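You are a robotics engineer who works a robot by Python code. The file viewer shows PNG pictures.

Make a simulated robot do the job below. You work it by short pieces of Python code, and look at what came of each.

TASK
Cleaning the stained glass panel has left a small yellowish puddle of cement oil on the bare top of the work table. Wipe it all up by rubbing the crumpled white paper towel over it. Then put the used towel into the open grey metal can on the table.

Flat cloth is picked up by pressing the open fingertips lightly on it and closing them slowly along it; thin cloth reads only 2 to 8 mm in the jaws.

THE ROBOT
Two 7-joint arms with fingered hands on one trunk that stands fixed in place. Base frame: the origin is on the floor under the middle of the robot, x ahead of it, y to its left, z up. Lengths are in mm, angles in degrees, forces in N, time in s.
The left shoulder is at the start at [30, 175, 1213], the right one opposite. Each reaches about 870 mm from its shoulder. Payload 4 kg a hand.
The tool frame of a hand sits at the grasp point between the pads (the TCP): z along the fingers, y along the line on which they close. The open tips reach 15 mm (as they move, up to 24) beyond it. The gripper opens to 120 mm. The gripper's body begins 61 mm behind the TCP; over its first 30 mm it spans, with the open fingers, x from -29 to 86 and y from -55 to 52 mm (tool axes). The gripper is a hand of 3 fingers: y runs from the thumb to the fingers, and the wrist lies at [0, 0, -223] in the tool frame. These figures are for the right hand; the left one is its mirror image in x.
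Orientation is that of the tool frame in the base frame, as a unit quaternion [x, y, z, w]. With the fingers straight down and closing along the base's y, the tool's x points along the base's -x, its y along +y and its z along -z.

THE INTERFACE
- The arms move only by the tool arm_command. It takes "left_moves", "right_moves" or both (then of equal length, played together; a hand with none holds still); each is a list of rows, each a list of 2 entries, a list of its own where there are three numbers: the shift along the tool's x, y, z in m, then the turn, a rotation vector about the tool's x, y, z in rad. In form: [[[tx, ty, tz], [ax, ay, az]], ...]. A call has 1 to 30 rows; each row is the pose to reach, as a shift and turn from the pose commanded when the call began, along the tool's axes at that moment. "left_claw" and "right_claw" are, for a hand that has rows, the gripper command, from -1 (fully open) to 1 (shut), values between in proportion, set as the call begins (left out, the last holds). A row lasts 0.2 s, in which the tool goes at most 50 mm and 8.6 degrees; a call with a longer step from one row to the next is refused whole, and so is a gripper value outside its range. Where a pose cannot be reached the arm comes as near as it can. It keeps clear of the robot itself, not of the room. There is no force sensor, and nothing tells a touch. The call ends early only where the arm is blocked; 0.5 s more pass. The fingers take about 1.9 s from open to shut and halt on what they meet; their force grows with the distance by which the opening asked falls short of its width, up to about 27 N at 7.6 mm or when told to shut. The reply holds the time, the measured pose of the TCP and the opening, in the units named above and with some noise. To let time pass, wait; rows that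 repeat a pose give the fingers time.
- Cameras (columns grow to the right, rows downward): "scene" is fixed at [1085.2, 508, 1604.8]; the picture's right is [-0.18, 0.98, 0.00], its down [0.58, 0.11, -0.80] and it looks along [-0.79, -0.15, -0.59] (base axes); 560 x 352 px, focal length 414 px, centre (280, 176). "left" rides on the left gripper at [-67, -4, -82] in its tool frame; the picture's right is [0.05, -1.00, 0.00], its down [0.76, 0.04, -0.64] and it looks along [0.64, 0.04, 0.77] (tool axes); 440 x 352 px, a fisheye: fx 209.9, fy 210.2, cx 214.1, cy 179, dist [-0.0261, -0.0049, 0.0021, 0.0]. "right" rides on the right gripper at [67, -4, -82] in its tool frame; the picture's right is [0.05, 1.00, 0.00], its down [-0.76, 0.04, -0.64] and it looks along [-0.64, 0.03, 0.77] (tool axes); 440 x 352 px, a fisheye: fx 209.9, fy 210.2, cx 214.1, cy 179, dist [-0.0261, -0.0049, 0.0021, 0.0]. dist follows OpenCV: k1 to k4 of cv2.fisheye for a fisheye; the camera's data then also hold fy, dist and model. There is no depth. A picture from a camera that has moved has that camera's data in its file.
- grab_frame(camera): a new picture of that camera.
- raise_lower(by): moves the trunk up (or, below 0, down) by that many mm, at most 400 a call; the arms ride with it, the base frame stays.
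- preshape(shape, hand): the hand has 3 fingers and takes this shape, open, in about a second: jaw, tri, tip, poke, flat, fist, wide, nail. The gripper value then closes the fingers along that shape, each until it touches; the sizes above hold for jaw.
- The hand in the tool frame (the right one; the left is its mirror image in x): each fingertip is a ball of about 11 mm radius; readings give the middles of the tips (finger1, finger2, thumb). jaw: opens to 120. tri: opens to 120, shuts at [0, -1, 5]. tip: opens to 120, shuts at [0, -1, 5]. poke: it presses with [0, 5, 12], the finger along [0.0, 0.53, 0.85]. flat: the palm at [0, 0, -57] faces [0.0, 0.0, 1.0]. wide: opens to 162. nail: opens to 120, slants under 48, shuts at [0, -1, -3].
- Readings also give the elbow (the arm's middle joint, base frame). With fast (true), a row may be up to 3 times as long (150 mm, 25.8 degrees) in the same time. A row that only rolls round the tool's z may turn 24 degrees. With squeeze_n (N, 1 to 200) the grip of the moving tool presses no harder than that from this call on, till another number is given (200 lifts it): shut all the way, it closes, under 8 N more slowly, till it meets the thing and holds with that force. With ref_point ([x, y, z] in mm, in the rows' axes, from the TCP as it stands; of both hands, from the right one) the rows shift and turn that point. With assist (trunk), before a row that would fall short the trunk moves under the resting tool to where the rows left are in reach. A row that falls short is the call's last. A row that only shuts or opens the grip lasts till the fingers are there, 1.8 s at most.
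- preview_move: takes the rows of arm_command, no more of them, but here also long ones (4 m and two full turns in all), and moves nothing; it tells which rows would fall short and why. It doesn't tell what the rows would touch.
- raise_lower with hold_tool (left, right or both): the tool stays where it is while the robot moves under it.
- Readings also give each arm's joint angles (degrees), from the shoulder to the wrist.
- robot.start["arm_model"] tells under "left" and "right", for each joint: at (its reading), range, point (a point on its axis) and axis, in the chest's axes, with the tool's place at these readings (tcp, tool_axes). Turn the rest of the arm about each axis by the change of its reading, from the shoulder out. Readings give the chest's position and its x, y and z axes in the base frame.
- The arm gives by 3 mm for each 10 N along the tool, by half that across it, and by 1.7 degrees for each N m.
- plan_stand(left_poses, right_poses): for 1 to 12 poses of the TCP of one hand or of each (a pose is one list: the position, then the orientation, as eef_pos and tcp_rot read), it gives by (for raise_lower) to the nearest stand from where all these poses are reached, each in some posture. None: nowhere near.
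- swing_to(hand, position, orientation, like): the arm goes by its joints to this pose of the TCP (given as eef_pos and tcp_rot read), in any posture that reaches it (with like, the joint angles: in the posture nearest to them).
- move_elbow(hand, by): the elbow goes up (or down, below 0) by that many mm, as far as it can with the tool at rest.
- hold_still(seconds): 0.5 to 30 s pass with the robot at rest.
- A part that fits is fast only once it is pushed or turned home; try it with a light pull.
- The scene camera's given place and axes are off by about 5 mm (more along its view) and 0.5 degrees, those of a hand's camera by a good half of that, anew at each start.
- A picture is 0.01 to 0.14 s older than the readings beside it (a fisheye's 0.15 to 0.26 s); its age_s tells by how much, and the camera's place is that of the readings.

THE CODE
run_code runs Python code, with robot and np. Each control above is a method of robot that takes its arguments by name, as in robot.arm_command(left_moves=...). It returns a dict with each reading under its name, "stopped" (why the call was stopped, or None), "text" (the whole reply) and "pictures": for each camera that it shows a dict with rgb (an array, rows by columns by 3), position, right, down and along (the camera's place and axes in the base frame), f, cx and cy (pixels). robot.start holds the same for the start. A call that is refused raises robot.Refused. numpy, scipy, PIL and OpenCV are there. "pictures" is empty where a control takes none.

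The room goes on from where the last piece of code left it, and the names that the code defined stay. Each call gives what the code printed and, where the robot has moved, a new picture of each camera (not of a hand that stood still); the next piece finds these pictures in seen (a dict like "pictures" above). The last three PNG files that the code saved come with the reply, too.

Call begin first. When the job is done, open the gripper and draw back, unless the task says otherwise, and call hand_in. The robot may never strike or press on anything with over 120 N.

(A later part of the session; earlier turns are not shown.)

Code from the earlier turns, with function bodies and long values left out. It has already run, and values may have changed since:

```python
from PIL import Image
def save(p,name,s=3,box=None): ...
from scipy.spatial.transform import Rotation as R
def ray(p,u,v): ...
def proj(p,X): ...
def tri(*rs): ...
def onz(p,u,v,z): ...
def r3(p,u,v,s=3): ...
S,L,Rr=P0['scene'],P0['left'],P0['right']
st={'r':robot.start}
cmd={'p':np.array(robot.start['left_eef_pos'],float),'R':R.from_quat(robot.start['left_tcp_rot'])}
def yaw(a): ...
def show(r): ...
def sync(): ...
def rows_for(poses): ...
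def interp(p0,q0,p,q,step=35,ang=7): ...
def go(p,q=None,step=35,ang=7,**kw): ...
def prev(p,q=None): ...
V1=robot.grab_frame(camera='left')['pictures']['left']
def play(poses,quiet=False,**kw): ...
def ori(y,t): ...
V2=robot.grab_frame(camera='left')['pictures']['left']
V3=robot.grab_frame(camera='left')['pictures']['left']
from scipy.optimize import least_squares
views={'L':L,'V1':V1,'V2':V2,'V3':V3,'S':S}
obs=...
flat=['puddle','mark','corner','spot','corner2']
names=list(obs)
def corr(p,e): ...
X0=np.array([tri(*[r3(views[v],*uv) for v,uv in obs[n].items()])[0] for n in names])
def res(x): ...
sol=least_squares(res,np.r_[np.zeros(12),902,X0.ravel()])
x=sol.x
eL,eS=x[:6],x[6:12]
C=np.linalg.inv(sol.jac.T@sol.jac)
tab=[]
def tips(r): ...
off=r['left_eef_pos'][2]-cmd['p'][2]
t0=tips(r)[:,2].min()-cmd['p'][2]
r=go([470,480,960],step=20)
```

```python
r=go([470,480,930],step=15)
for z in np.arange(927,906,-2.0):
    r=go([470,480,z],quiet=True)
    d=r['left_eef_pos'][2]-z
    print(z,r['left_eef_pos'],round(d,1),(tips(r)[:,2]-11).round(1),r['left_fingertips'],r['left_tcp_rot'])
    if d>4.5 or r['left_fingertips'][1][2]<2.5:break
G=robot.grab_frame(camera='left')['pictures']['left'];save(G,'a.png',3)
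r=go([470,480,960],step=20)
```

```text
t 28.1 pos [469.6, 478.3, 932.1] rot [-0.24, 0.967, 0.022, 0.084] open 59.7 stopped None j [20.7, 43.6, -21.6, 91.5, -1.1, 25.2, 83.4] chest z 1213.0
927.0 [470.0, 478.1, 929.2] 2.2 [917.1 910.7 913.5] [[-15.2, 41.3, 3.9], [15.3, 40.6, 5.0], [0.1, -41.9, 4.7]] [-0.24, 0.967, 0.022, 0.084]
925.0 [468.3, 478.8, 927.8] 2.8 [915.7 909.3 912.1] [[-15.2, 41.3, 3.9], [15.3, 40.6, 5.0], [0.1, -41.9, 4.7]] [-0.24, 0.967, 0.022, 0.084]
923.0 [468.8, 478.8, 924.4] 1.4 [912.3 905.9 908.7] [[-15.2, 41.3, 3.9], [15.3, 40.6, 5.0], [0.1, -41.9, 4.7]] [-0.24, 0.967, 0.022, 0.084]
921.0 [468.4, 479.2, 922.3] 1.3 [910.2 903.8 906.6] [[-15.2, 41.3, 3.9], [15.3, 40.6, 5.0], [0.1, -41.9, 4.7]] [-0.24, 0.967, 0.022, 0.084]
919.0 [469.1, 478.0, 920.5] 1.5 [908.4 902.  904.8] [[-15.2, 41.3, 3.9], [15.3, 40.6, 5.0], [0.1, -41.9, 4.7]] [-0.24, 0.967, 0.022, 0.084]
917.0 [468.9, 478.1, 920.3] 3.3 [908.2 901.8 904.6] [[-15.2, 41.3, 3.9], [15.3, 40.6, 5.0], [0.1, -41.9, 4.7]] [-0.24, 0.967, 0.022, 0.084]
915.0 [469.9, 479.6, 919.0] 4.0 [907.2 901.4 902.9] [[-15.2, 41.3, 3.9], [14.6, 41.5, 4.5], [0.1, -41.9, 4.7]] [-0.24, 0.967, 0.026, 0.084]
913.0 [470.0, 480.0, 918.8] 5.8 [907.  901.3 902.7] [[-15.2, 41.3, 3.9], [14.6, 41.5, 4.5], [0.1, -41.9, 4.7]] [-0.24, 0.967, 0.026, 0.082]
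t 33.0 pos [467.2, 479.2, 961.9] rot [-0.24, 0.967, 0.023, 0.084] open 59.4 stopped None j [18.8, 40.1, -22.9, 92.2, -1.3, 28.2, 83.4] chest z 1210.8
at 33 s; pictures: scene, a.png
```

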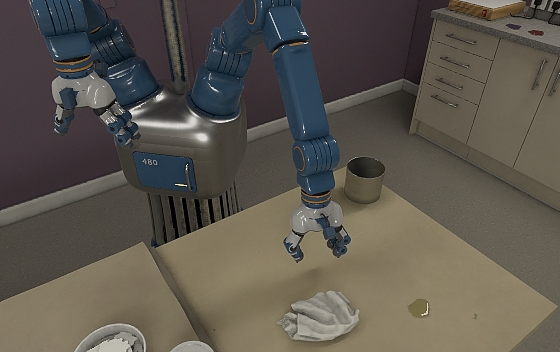

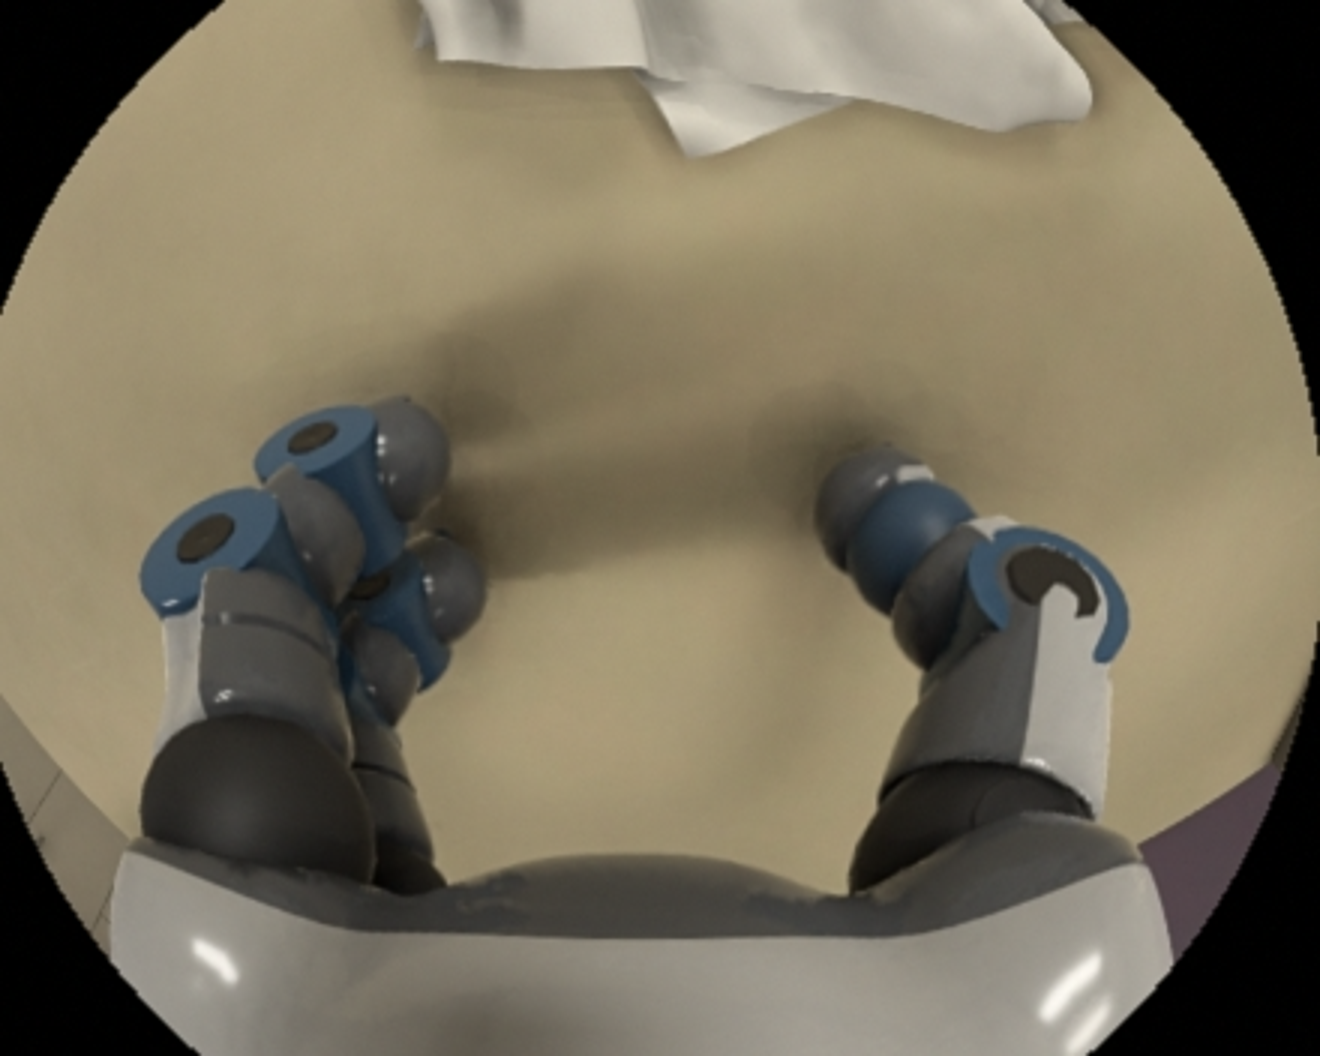

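```python
ZT=901.0
def hc(p): return corr(p,eL)
V2c=hc(V2)
for uv in [(453,261),(510,190),(600,156),(690,153),(808,203),(858,314),(775,385),(605,428),(505,395),(480,330)]:
    print(uv,onz(V2c,uv[0]/3,uv[1]/3,910))
r=go([470,480,985],step=20)
r=go([587,505,975],ori(28,8),left_claw=-0.4)
robot.hold_still(seconds=0.5)
G=robot.grab_frame(camera='left')['pictures']['left']
from PIL import ImageDraw
def mark(p,pts,name,s=3):
    im=Image.fromarray(p['rgb']);im=im.resize((im.width*s,im.height*s),Image.BICUBIC);d=ImageDraw.Draw(im)
    for X in pts:
        u,v=(proj(p,X)+.5)*s;d.ellipse([u-4,v-4,u+4,v+4],outline=(255,0,0),width=2)
    im.save(name)
T=tips(r);print(T)
mark(hc(G),[[t[0],t[1],912] for t in T]+[[*r['left_eef_pos'][:2],912]],'a.png')
```

```text
(453, 261) [568.8 579.2 910. ]
(510, 190) [602.9 568.9 910. ]
(600, 156) [627.9 542.7 910. ]
(690, 153) [643.  512.9 910. ]
(808, 203) [646.3 464.8 910. ]
(858, 314) [616.7 426.6 910. ]
(775, 385) [574.9 443.1 910. ]
(605, 428) [529.5 496.5 910. ]
(505, 395) [525.8 539.  910. ]
(480, 330) [546.8 558.3 910. ]
t 33.7 pos [468.9, 478.3, 986.3] rot [-0.24, 0.967, 0.023, 0.084] open 59.7 stopped None j [16.9, 37.5, -24.0, 92.3, -1.8, 31.0, 84.0] chest z 1210.9
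t 34.9 pos [587.6, 504.3, 973.6] rot [-0.242, 0.968, 0.019, 0.064] open 84.2 stopped None j [22.0, 60.6, -20.3, 46.1, 0.6, 56.7, 87.3] chest z 1211.4
[[577.59378038 557.58366773 970.73707813]
 [550.59536071 543.53270253 967.45901284]
 [613.43837787 457.5910249  968.85659675]]
at 35 s; pictures: scene, left, a.png
```

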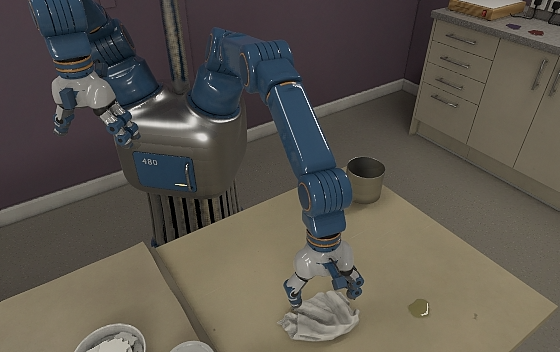

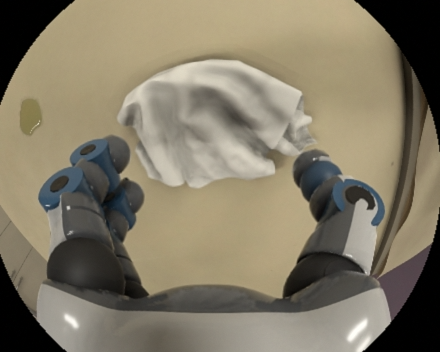

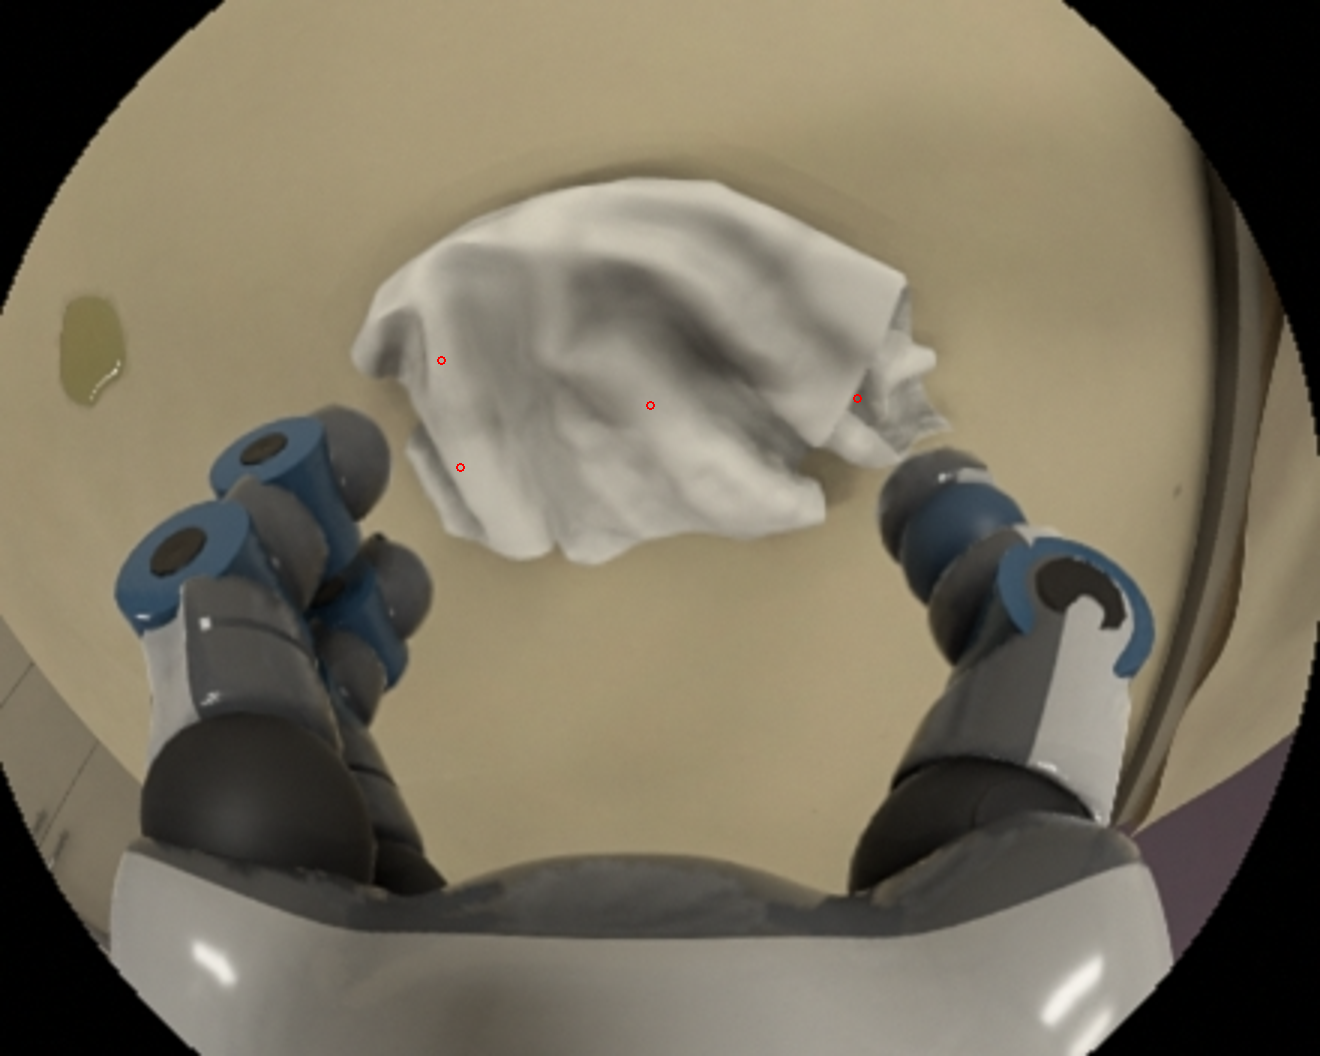

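```python
r=go([592,508,945],step=15)
for z in np.arange(940,920,-3.0):
    r=go([592,508,z],quiet=True)
    d=r['left_eef_pos'][2]-z
    print(z,r['left_eef_pos'],round(d,1),(tips(r)[:,2]-11).round(1),r['left_fingertips'],r['left_tcp_rot'])
    if d>2.5:break
G=robot.grab_frame(camera='left')['pictures']['left'];save(G,'a.png',3)
```

```text
t 36.4 pos [592.1, 507.4, 946.4] rot [-0.242, 0.968, 0.018, 0.067] open 84.2 stopped None j [23.6, 64.7, -19.9, 42.2, 1.1, 56.0, 87.0] chest z 1211.4
940.0 [591.7, 508.6, 942.3] 2.3 [928.5 925.  926.6] [[-15.7, 51.7, 5.3], [14.9, 52.0, 4.5], [-0.2, -53.4, 4.5]] [-0.242, 0.968, 0.019, 0.067]
937.0 [590.0, 508.5, 938.8] 1.8 [924.8 921.4 923.2] [[-15.7, 51.7, 5.3], [14.9, 52.0, 4.5], [-0.2, -53.4, 4.5]] [-0.242, 0.968, 0.018, 0.067]
934.0 [591.3, 506.7, 935.4] 1.4 [921.6 918.1 919.7] [[-15.7, 51.7, 5.3], [14.9, 52.0, 4.5], [-0.2, -53.4, 4.5]] [-0.242, 0.968, 0.019, 0.067]
931.0 [592.3, 507.8, 933.9] 2.9 [920.1 916.6 918.2] [[-15.7, 51.7, 5.3], [14.9, 52.0, 4.5], [-0.2, -53.4, 4.5]] [-0.242, 0.968, 0.019, 0.067]
at 40 s; pictures: scene, left, a.png
```

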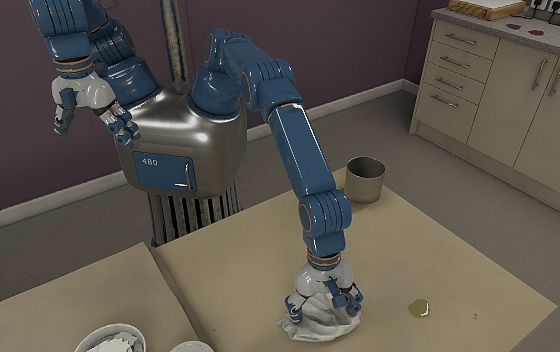

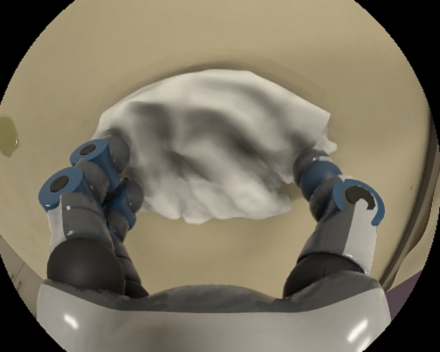

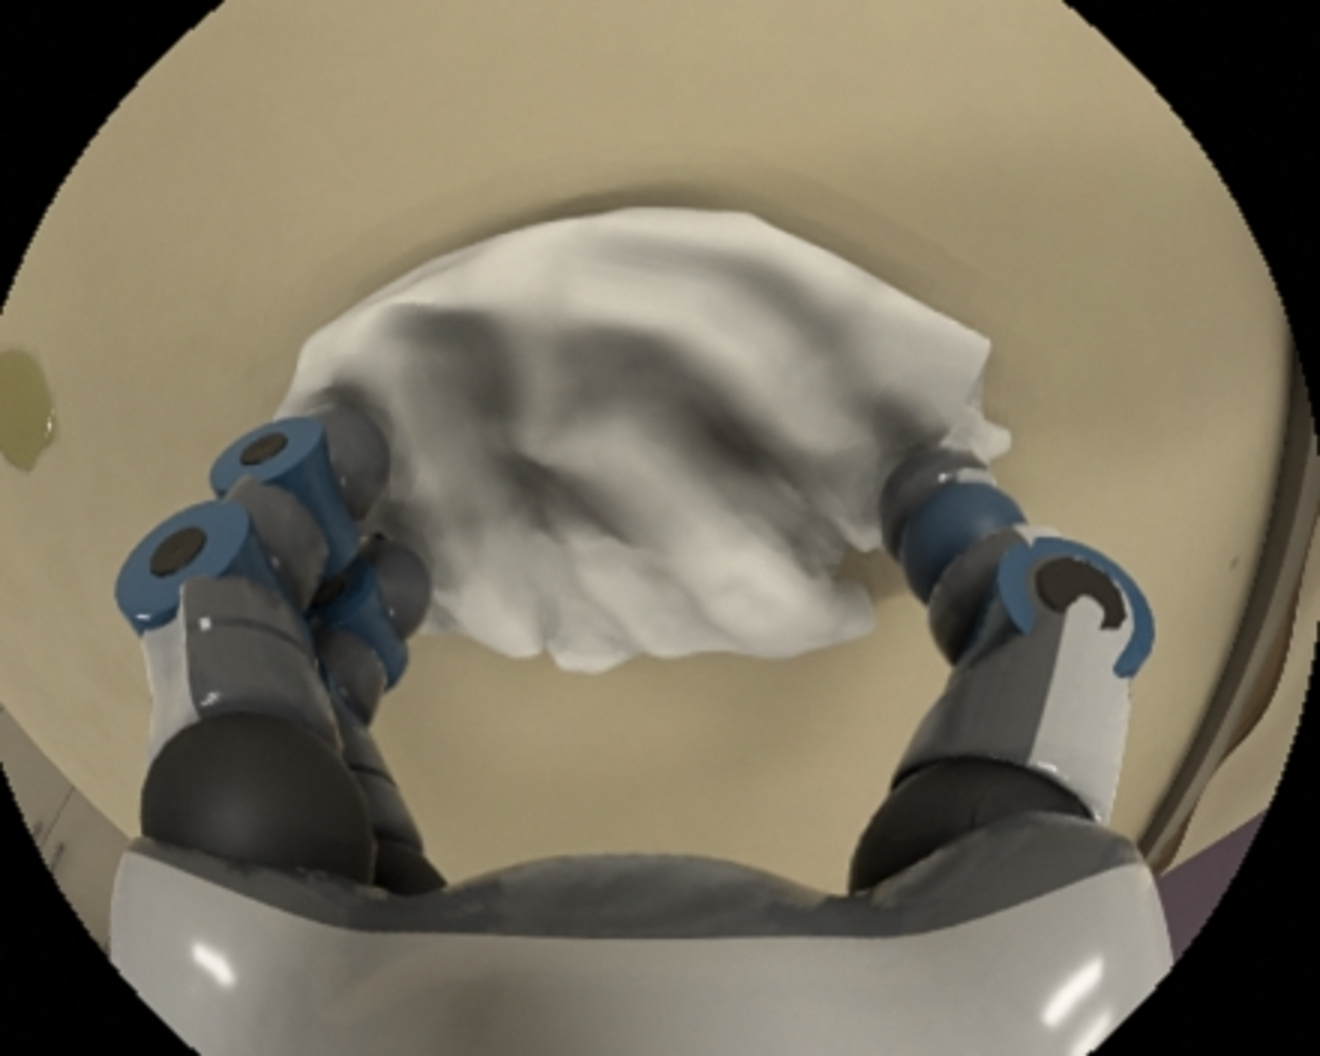

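```python
for z in [928,925,923,921]:
    r=go([592,508,z],quiet=True)
    d=r['left_eef_pos'][2]-z
    print(z,r['left_eef_pos'],round(d,1),(tips(r)[:,2]-11).round(1),r['left_fingertips'],r['left_tcp_rot'])
    if d>4:break
G=robot.grab_frame(camera='left')['pictures']['left'];save(G,'a.png',2)
for c in [-0.25,-0.1,0.05,0.2]:
    r=play([(cmd['p'],cmd['R'])]*2,quiet=True,left_claw=c)
    print(c,r['left_opening'],r['left_eef_pos'],(tips(r)[:,2]-11).round(1),r['left_fingertips'])
G=robot.grab_frame(camera='left')['pictures']['left'];save(G,'b.png',2)
```

```text
928 [590.8, 506.8, 930.2] 2.2 [916.2 912.8 914.6] [[-15.7, 51.7, 5.3], [14.9, 52.0, 4.5], [-0.2, -53.4, 4.5]] [-0.242, 0.968, 0.018, 0.067]
925 [591.6, 506.3, 926.5] 1.5 [912.7 909.2 910.8] [[-15.7, 51.7, 5.3], [14.9, 52.0, 4.5], [-0.2, -53.4, 4.5]] [-0.242, 0.968, 0.019, 0.067]
923 [591.9, 506.9, 925.8] 2.8 [912.  908.5 910.1] [[-15.7, 51.7, 5.3], [14.9, 52.0, 4.5], [-0.2, -53.4, 4.5]] [-0.242, 0.968, 0.019, 0.067]
921 [591.9, 507.7, 922.6] 1.6 [908.8 905.3 906.9] [[-15.7, 51.7, 5.3], [14.9, 52.0, 4.5], [-0.2, -53.4, 4.5]] [-0.242, 0.968, 0.019, 0.067]
-0.25 43.9 [591.7, 507.7, 922.5] [911.3 906.  910.2] [[-14.5, 29.9, 2.4], [14.8, 29.8, 3.6], [-0.9, -30.1, 1.3]]
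-0.1 65.8 [591.7, 507.7, 922.5] [908.7 904.  908.1] [[-15.2, 43.3, 5.1], [15.4, 42.9, 5.6], [0.2, -44.8, 3.2]]
0.05 54.8 [591.7, 507.7, 922.5] [909.1 905.1 907.2] [[-14.8, 37.7, 4.7], [14.7, 37.8, 4.6], [0.2, -40.5, 4.1]]
0.2 33.3 [591.7, 507.7, 922.5] [910.9 906.8 910.7] [[-15.1, 23.6, 2.8], [14.8, 23.4, 2.8], [0.4, -23.8, 0.6]]
at 47 s; pictures: scene, left, a.png, b.png
```

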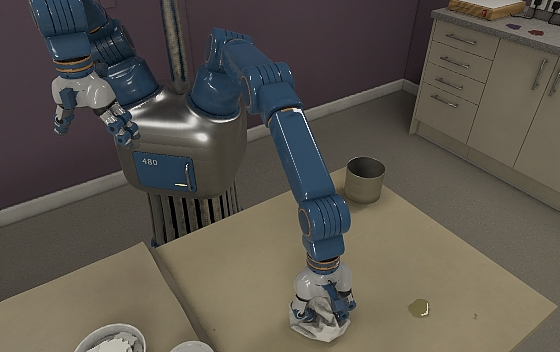

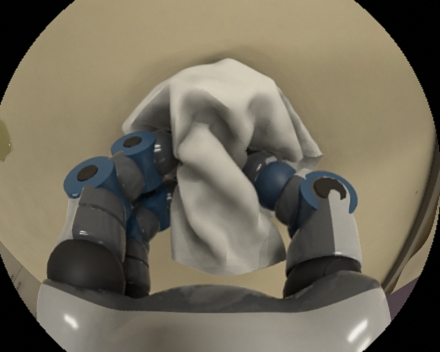

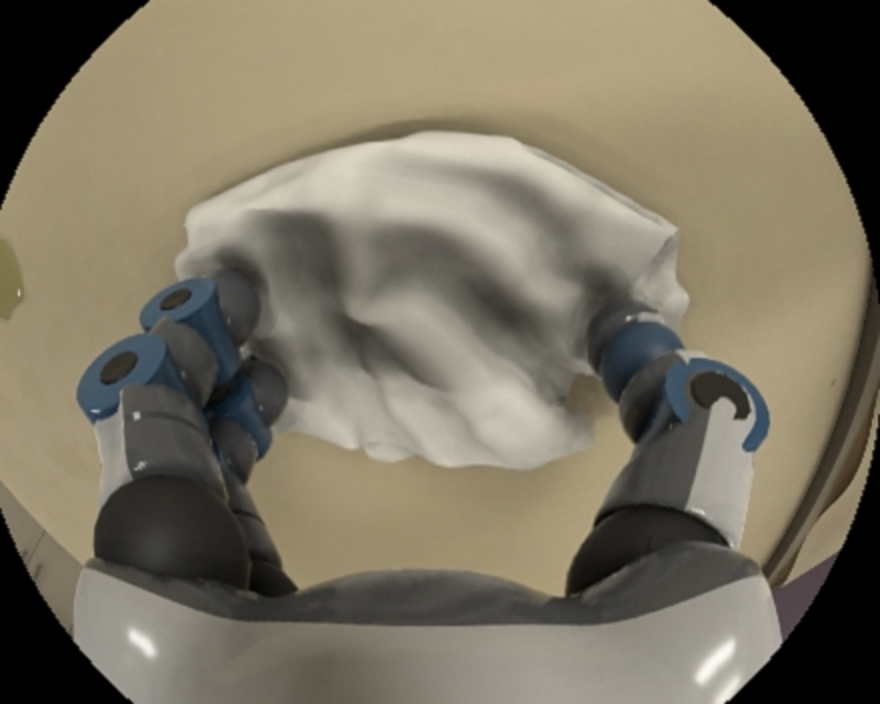

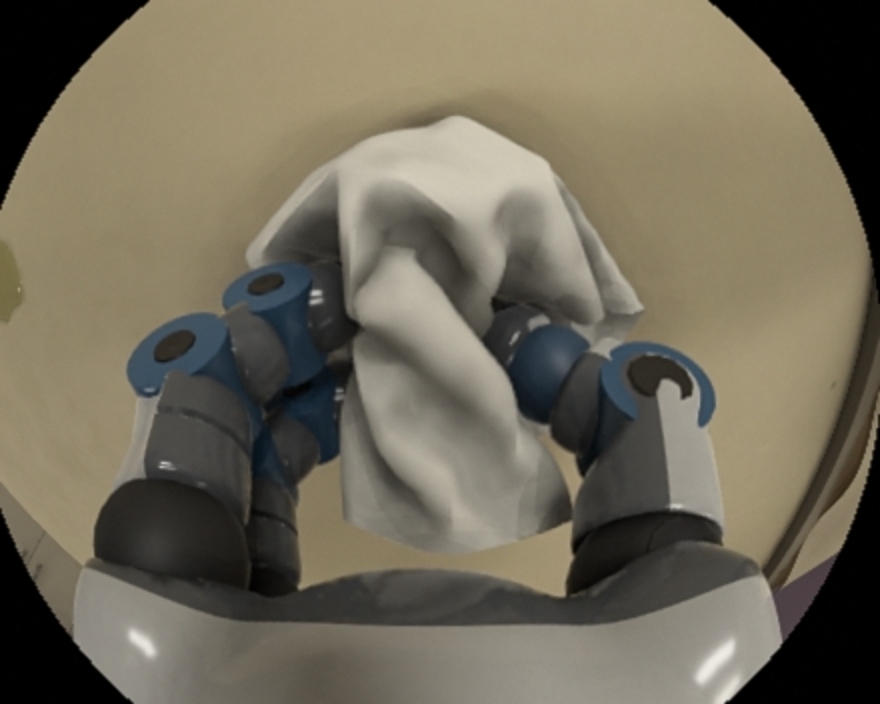

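```python
r=play([(cmd['p'],cmd['R'])]*6,quiet=True,left_claw=1.0)
print(r['left_opening'],r['left_eef_pos'],(tips(r)[:,2]-11).round(1),r['left_fingertips'])
G=robot.grab_frame(camera='left')['pictures']['left'];save(G,'a.png',2)
r=go([585,510,990],step=10)
print(r['left_opening'],r['left_fingertips'])
robot.hold_still(seconds=0.5)
G=robot.grab_frame(camera='left')['pictures']['left'];save(G,'b.png',2)
save(robot.grab_frame(camera='scene')['pictures']['scene'],'c.png',5,(240,200,460,352))
```

```text
11.2 [591.7, 507.7, 922.5] [913.3 909.  914.4] [[-16.5, 8.8, 0.5], [15.8, 9.3, 0.3], [-0.1, -6.7, -2.9]]
t 50.8 pos [584.5, 509.3, 992.3] rot [-0.242, 0.968, 0.019, 0.067] open 9.2 stopped None j [21.8, 58.7, -20.7, 46.5, 0.8, 58.0, 86.7] chest z 1212.9
9.2 [[-15.8, 9.0, 0.8], [16.0, 7.5, 1.1], [0.5, -5.4, -2.8]]
at 51 s; pictures: scene, left, a.png, b.png, c.png
```

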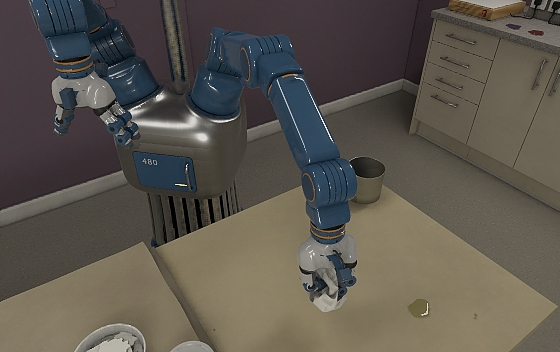

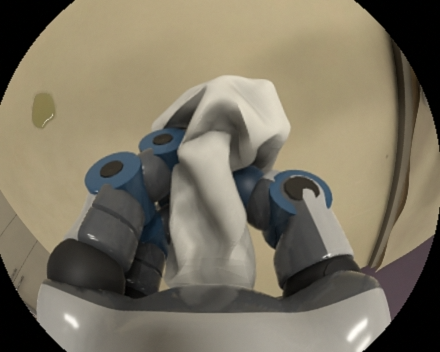

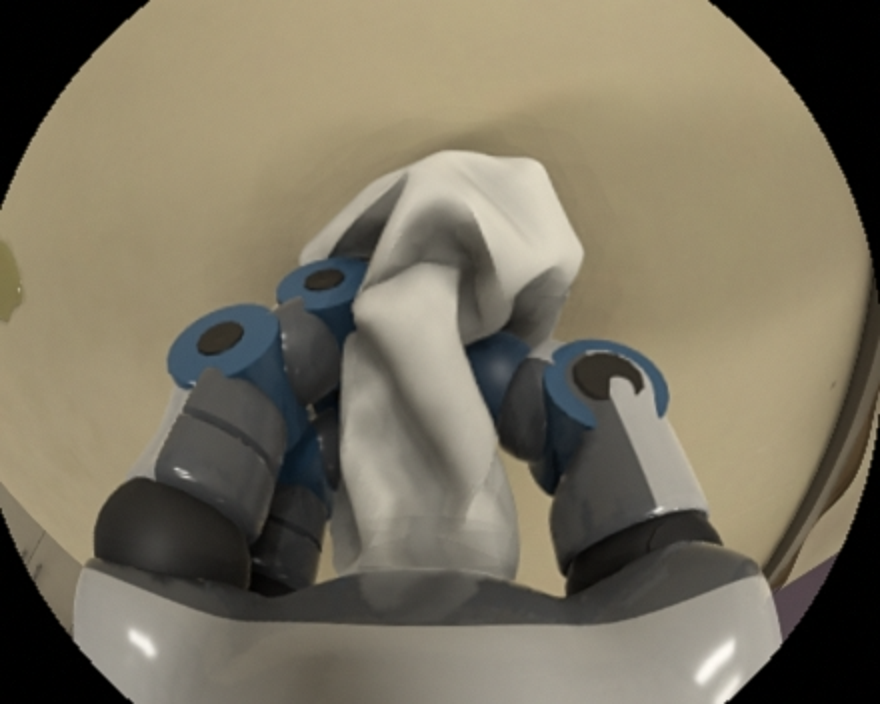

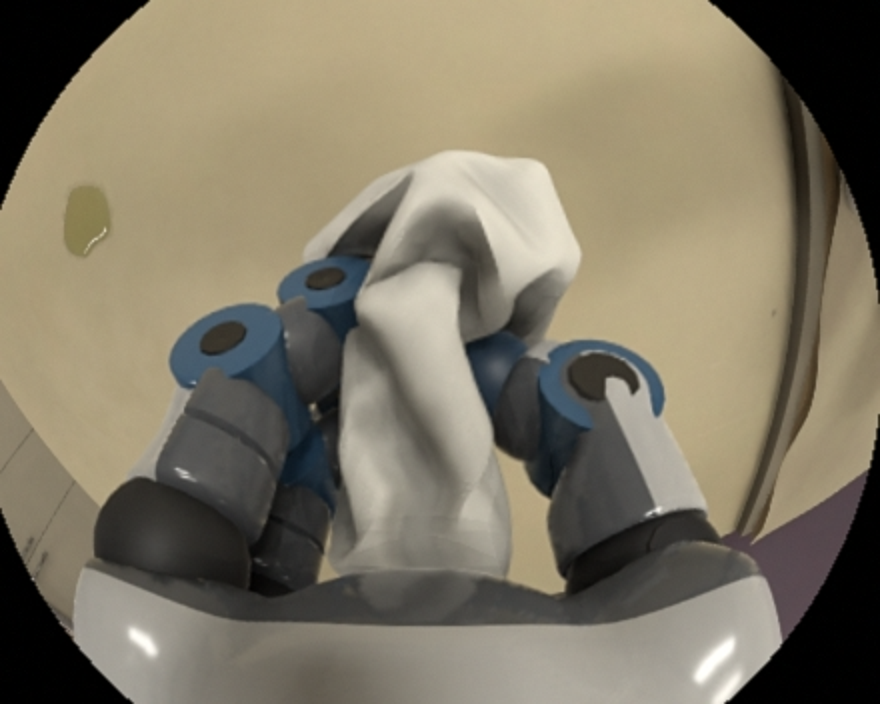

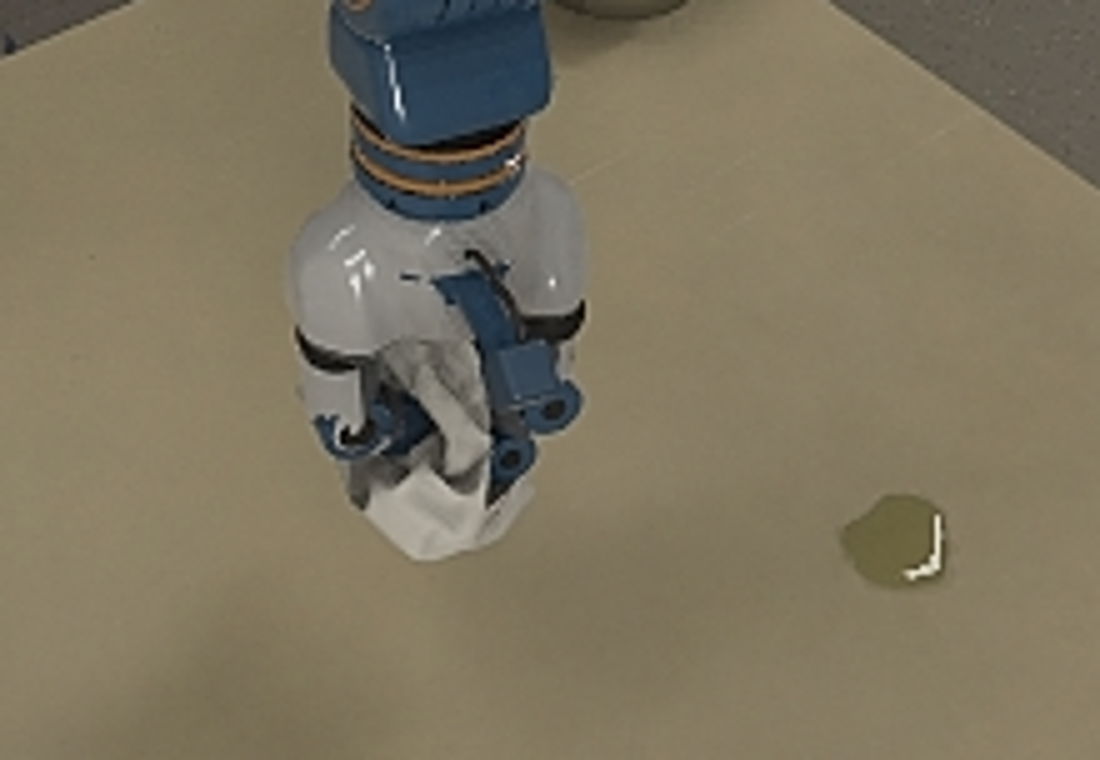

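```python
r=go([600,520,1100],ori(28,30),step=25)
prev([640,540,1230],ori(10,105))
r=go([640,540,1230],ori(10,105),step=25,ang=6)
robot.hold_still(seconds=0.5)
Sx=robot.grab_frame(camera='scene')['pictures']['scene']
u,v=proj(corr(Sx,eS),r['left_eef_pos']);print(u,v)
save(Sx,'a.png',7,(int(u-70),int(v-70),int(u+70),int(v+70)))
Rx=robot.grab_frame(camera='right')['pictures']['right'];save(Rx,'b.png',3)
```

```text
t 53.4 pos [600.0, 519.8, 1103.5] rot [-0.235, 0.938, 0.063, 0.249] open 9.2 stopped None j [14.0, 39.1, -23.3, 71.3, -1.2, 31.6, 86.9] chest z 1212.9
every row is in reach
left fingertips at the last pose, as now bent (base frame): [[636.0, 548.0, 1247.0], [644.0, 549.0, 1216.0], [639.0, 533.0, 1231.0]]
t 56.5 pos [639.8, 540.8, 1230.7] rot [-0.052, 0.61, 0.068, 0.788] open 8.6 stopped None j [60.1, 44.7, 33.0, 85.8, -46.4, -51.9, 86.3] chest z 1213.3
357.434472914376 210.54734127437428
at 57 s; pictures: scene, left, a.png, b.png
```

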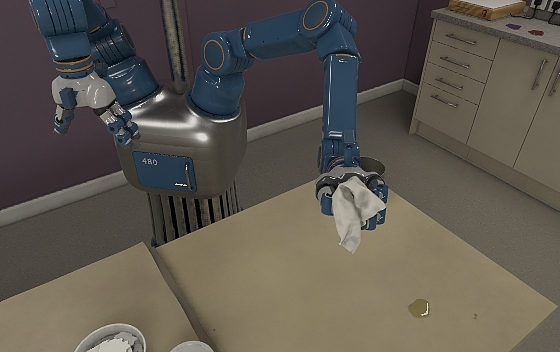

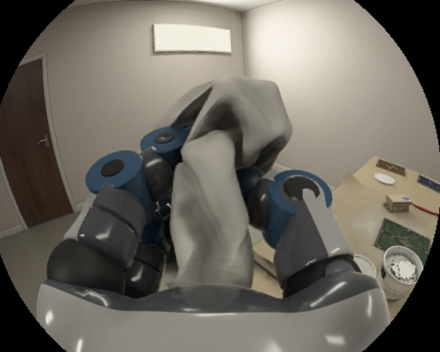

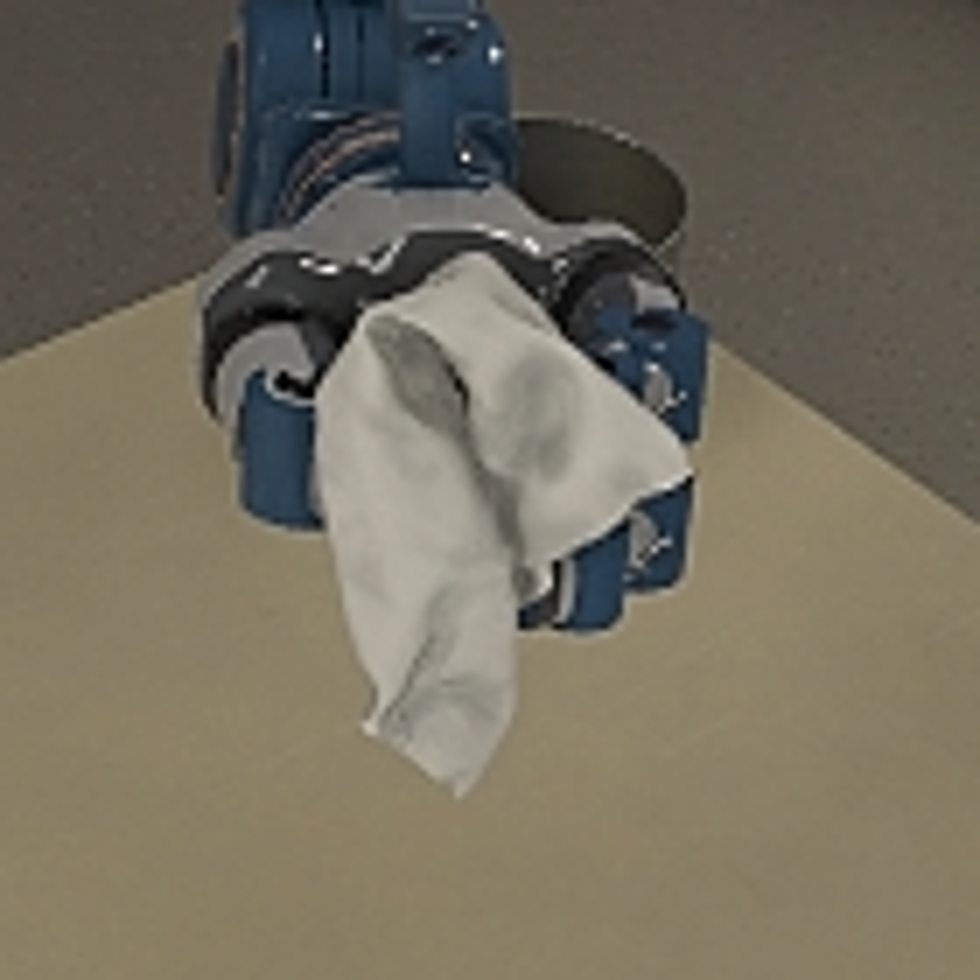

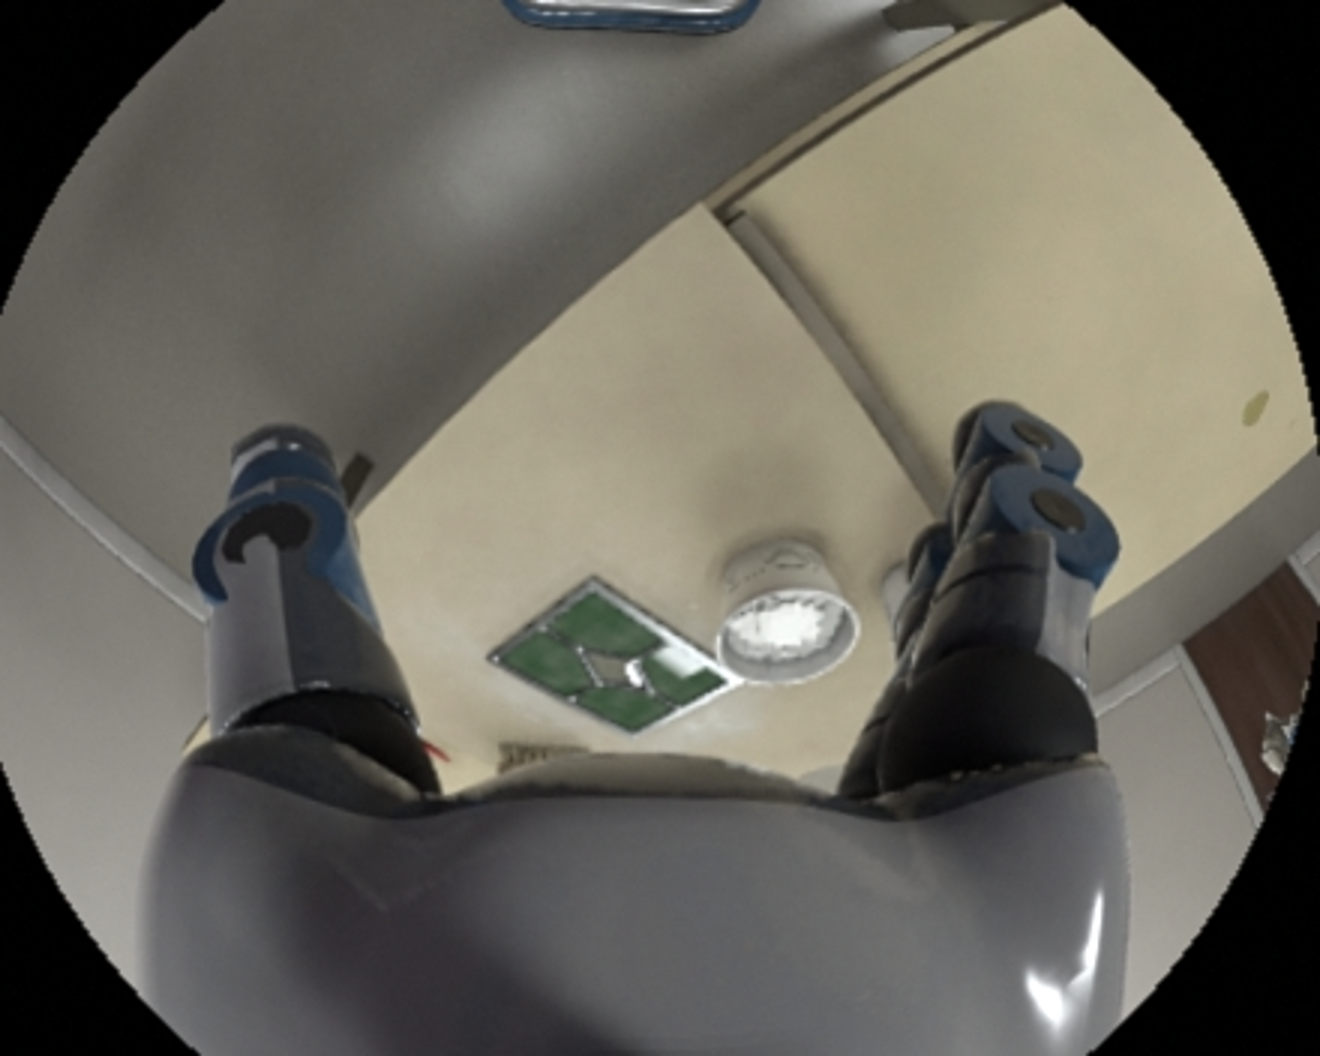

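```python
r=go([540,600,1130],ori(40,35),step=25,ang=6)
r=robot.raise_lower(by=-80,hold_tool='both');st['r']=r;show(r);print(r['right_eef_pos']);sync()
QW=ori(46,35)*R.from_euler('z',135,degrees=True)
PC=np.array([529.5,700.]);er=np.array([np.cos(np.radians(46)),np.sin(np.radians(46))]);et=np.array([-er[1],er[0]])
def W(a,b,z): return np.r_[PC+a*er+b*et,z]
for a,b in [(0,0),(30,0),(40,0),(30,50),(30,-50),(45,50)]:
    print(a,b,end=' ');prev(W(a,b,918),QW)
# puddle outline
V3c=hc(V3)
for uv in [(523,400),(548,355),(590,332),(635,348),(654,380),(640,422),(600,432),(555,437)]:
    X=onz(V3c,uv[0]/3,uv[1]/3,ZT);print(X,((X[:2]-PC)@er).round(1),((X[:2]-PC)@et).round(1))
```

```text
t 60.1 pos [539.1, 598.2, 1131.2] rot [-0.327, 0.896, 0.105, 0.282] open 8.5 stopped None j [9.9, 34.9, -40.0, 77.5, 13.9, 25.9, 80.5] chest z 1213.3
t 62.1 pos [538.5, 598.7, 1133.6] rot [-0.327, 0.896, 0.105, 0.282] open 8.5 stopped None j [5.9, 30.7, -43.4, 70.2, 9.4, 37.5, 84.5] chest z 1132.8
[481.9, 42.6, 1208.6]
0 0 every row is in reach
left fingertips at the last pose, as now bent (base frame): [[540.0, 684.0, 912.0], [536.0, 715.0, 925.0], [524.0, 699.0, 916.0]]
30 0 every row is in reach
left fingertips at the last pose, as now bent (base frame): [[561.0, 706.0, 912.0], [557.0, 737.0, 925.0], [544.0, 721.0, 916.0]]
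40 0 every row is in reach
left fingertips at the last pose, as now bent (base frame): [[568.0, 713.0, 912.0], [564.0, 744.0, 925.0], [551.0, 728.0, 916.0]]
30 50 every row is in reach
left fingertips at the last pose, as now bent (base frame): [[525.0, 741.0, 912.0], [521.0, 771.0, 925.0], [509.0, 755.0, 916.0]]
30 -50 every row is in reach
left fingertips at the last pose, as now bent (base frame): [[597.0, 671.0, 912.0], [593.0, 702.0, 925.0], [580.0, 686.0, 916.0]]
45 50 every row is in reach
left fingertips at the last pose, as now bent (base frame): [[535.0, 751.0, 912.0], [532.0, 782.0, 925.0], [519.0, 766.0, 916.0]]
[509.2 715.5 901. ] -3.0 25.4
[528.7 719.7 901. ] 13.6 14.3
[546.  713.3 901. ] 21.0 -2.6
[552.6 696.1 901. ] 13.2 -19.3
[548.2 682.4 901. ] 0.3 -25.7
[532.6 675.6 901. ] -15.4 -19.2
[519.6 684.5 901. ] -18.0 -3.6
[506.7 696.4 901. ] -18.4 13.9
at 63 s; pictures: scene, left
```

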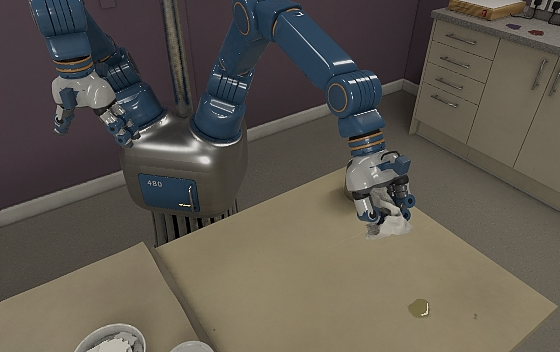

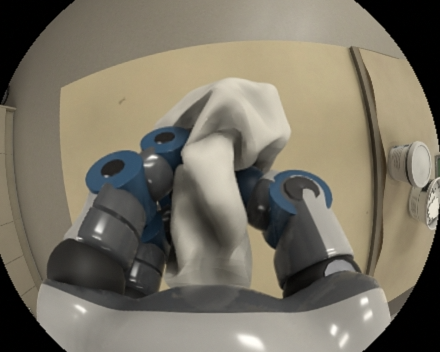

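```python
r=go(W(10,-65,1020),QW,step=25,ang=8)
r=go(W(10,-65,955),step=15)
def look(n1='a.png',n2='b.png',box=(340,225,480,345)):
    global G,Sx
    G=robot.grab_frame(camera='left')['pictures']['left'];save(G,n1,2)
    Sx=robot.grab_frame(camera='scene')['pictures']['scene'];save(Sx,n2,7,box)
for z in [945,938,932,928]:
    r=go(W(10,-65,z),quiet=True)
    d=r['left_eef_pos'][2]-z
    print(z,r['left_eef_pos'],round(d,1),(tips(r)[:,2]-11).round(1),r['left_opening'],r['left_fingertips'],r['left_tcp_rot'])
look()
```

```text
t 66.4 pos [583.6, 661.4, 1017.4] rot [0.671, 0.679, 0.298, -0.003] open 8.5 stopped None j [32.2, 48.3, -11.4, 48.0, -15.4, 37.5, -31.7] chest z 1132.8
t 68.0 pos [583.6, 661.7, 953.5] rot [0.67, 0.68, 0.298, -0.003] open 8.5 stopped None j [33.6, 53.2, -12.0, 49.8, -15.5, 30.5, -30.3] chest z 1132.8
945 [583.7, 662.1, 945.0] 0.0 [929.7 944.3 934.3] 8.5 [[-17.5, 8.2, 0.7], [16.9, 8.5, -0.1], [0.5, -5.4, -2.8]] [0.67, 0.68, 0.298, -0.003]
938 [583.5, 663.0, 936.2] -1.8 [920.9 935.5 925.5] 8.5 [[-17.5, 8.2, 0.7], [16.9, 8.5, -0.1], [0.5, -5.4, -2.8]] [0.67, 0.68, 0.298, -0.003]
932 [583.5, 661.2, 930.1] -1.9 [914.8 929.4 919.4] 8.5 [[-17.5, 8.2, 0.7], [16.9, 8.5, -0.1], [0.5, -5.4, -2.8]] [0.67, 0.68, 0.298, -0.003]
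928 [583.8, 661.1, 926.5] -1.5 [911.2 925.8 915.8] 8.5 [[-17.5, 8.2, 0.7], [16.9, 8.5, -0.1], [0.5, -5.4, -2.8]] [0.67, 0.68, 0.298, -0.003]
at 70 s; pictures: scene, left, a.png, b.png
```

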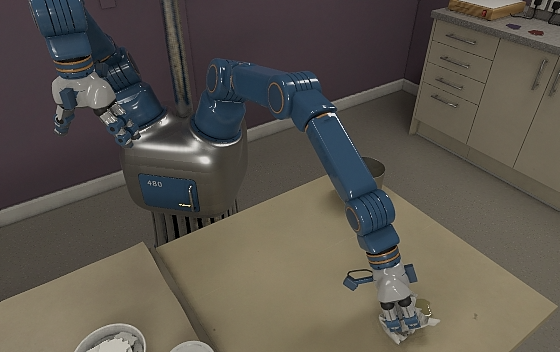

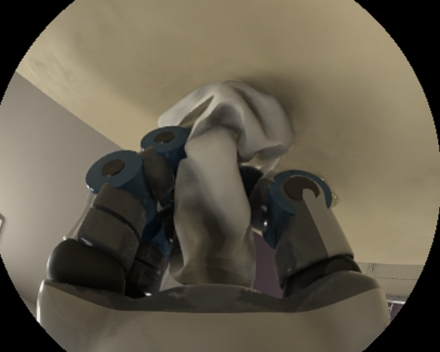

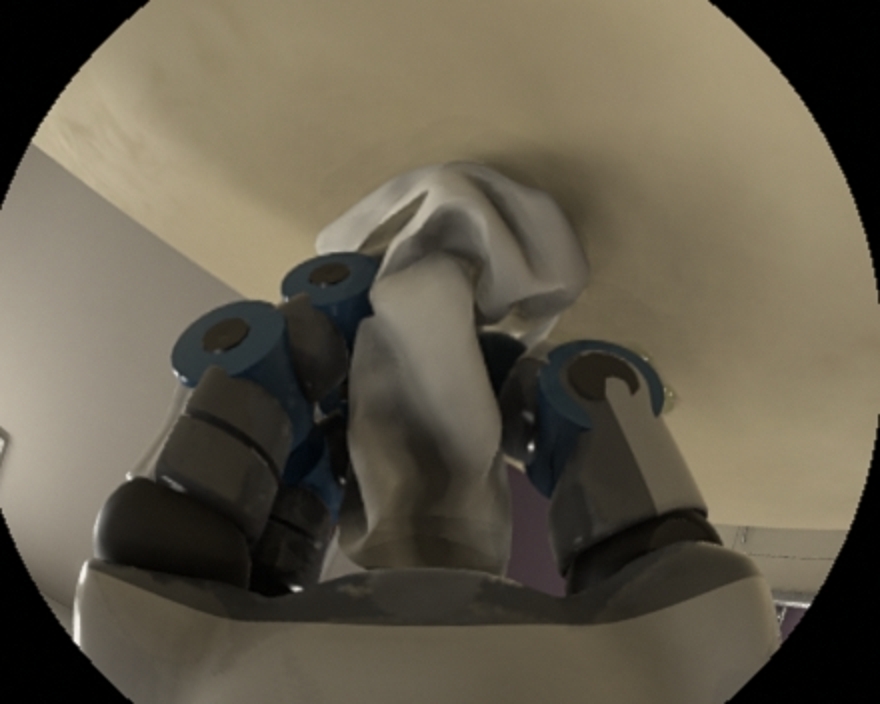

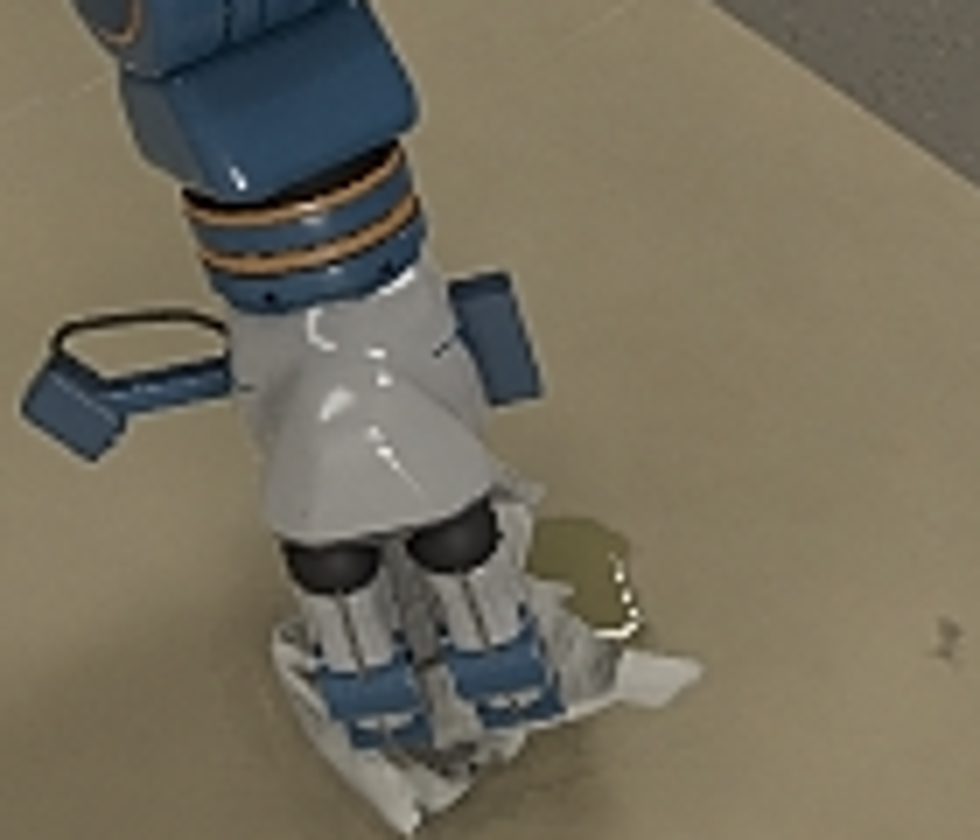

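```python
for z in [925,923,921,919]:
    r=go(W(10,-65,z),quiet=True)
    d=r['left_eef_pos'][2]-z
    print(z,r['left_eef_pos'],round(d,1),(tips(r)[:,2]-11).round(1),r['left_opening'],r['left_fingertips'],r['left_tcp_rot'])
    if d>0.8:break
ZW=z
G=robot.grab_frame(camera='left')['pictures']['left'];save(G,'c.png',2)
r=go(W(10,0,ZW),step=10)
r=go(W(10,65,ZW),step=10)
print((tips(r)[:,2]-11).round(1),r['left_fingertips'])
look()
```

```text
925 [585.2, 662.2, 923.4] -1.6 [908.1 922.7 912.7] 8.5 [[-17.5, 8.2, 0.7], [16.9, 8.5, -0.1], [0.5, -5.4, -2.8]] [0.67, 0.68, 0.298, -0.003]
923 [583.9, 660.8, 920.9] -2.1 [905.6 920.2 910.2] 8.5 [[-17.5, 8.2, 0.7], [16.9, 8.5, -0.1], [0.5, -5.4, -2.8]] [0.67, 0.68, 0.298, -0.003]
921 [583.9, 661.9, 919.5] -1.5 [904.2 918.8 908.8] 8.5 [[-17.5, 8.2, 0.7], [16.9, 8.5, -0.1], [0.5, -5.4, -2.8]] [0.67, 0.68, 0.298, -0.003]
919 [582.7, 662.6, 918.2] -0.8 [902.9 917.5 907.5] 8.5 [[-17.5, 8.2, 0.7], [16.9, 8.5, -0.1], [0.5, -5.4, -2.8]] [0.67, 0.68, 0.298, -0.003]
t 75.0 pos [537.6, 707.0, 919.6] rot [0.67, 0.68, 0.298, -0.002] open 5.1 stopped None j [42.7, 54.2, -6.7, 51.0, -14.0, 26.2, -38.0] chest z 1132.8
t 76.8 pos [490.9, 752.1, 918.3] rot [0.669, 0.68, 0.3, -0.001] open 4.4 stopped None j [51.3, 53.6, -0.5, 49.0, -12.0, 27.4, -46.9] chest z 1132.8
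[901.3 915.6 906.1] [[-17.4, 7.4, 2.4], [16.5, 8.6, 2.3], [-0.1, -5.6, -1.4]]
at 77 s; pictures: scene, left, c.png, a.png, b.png
```

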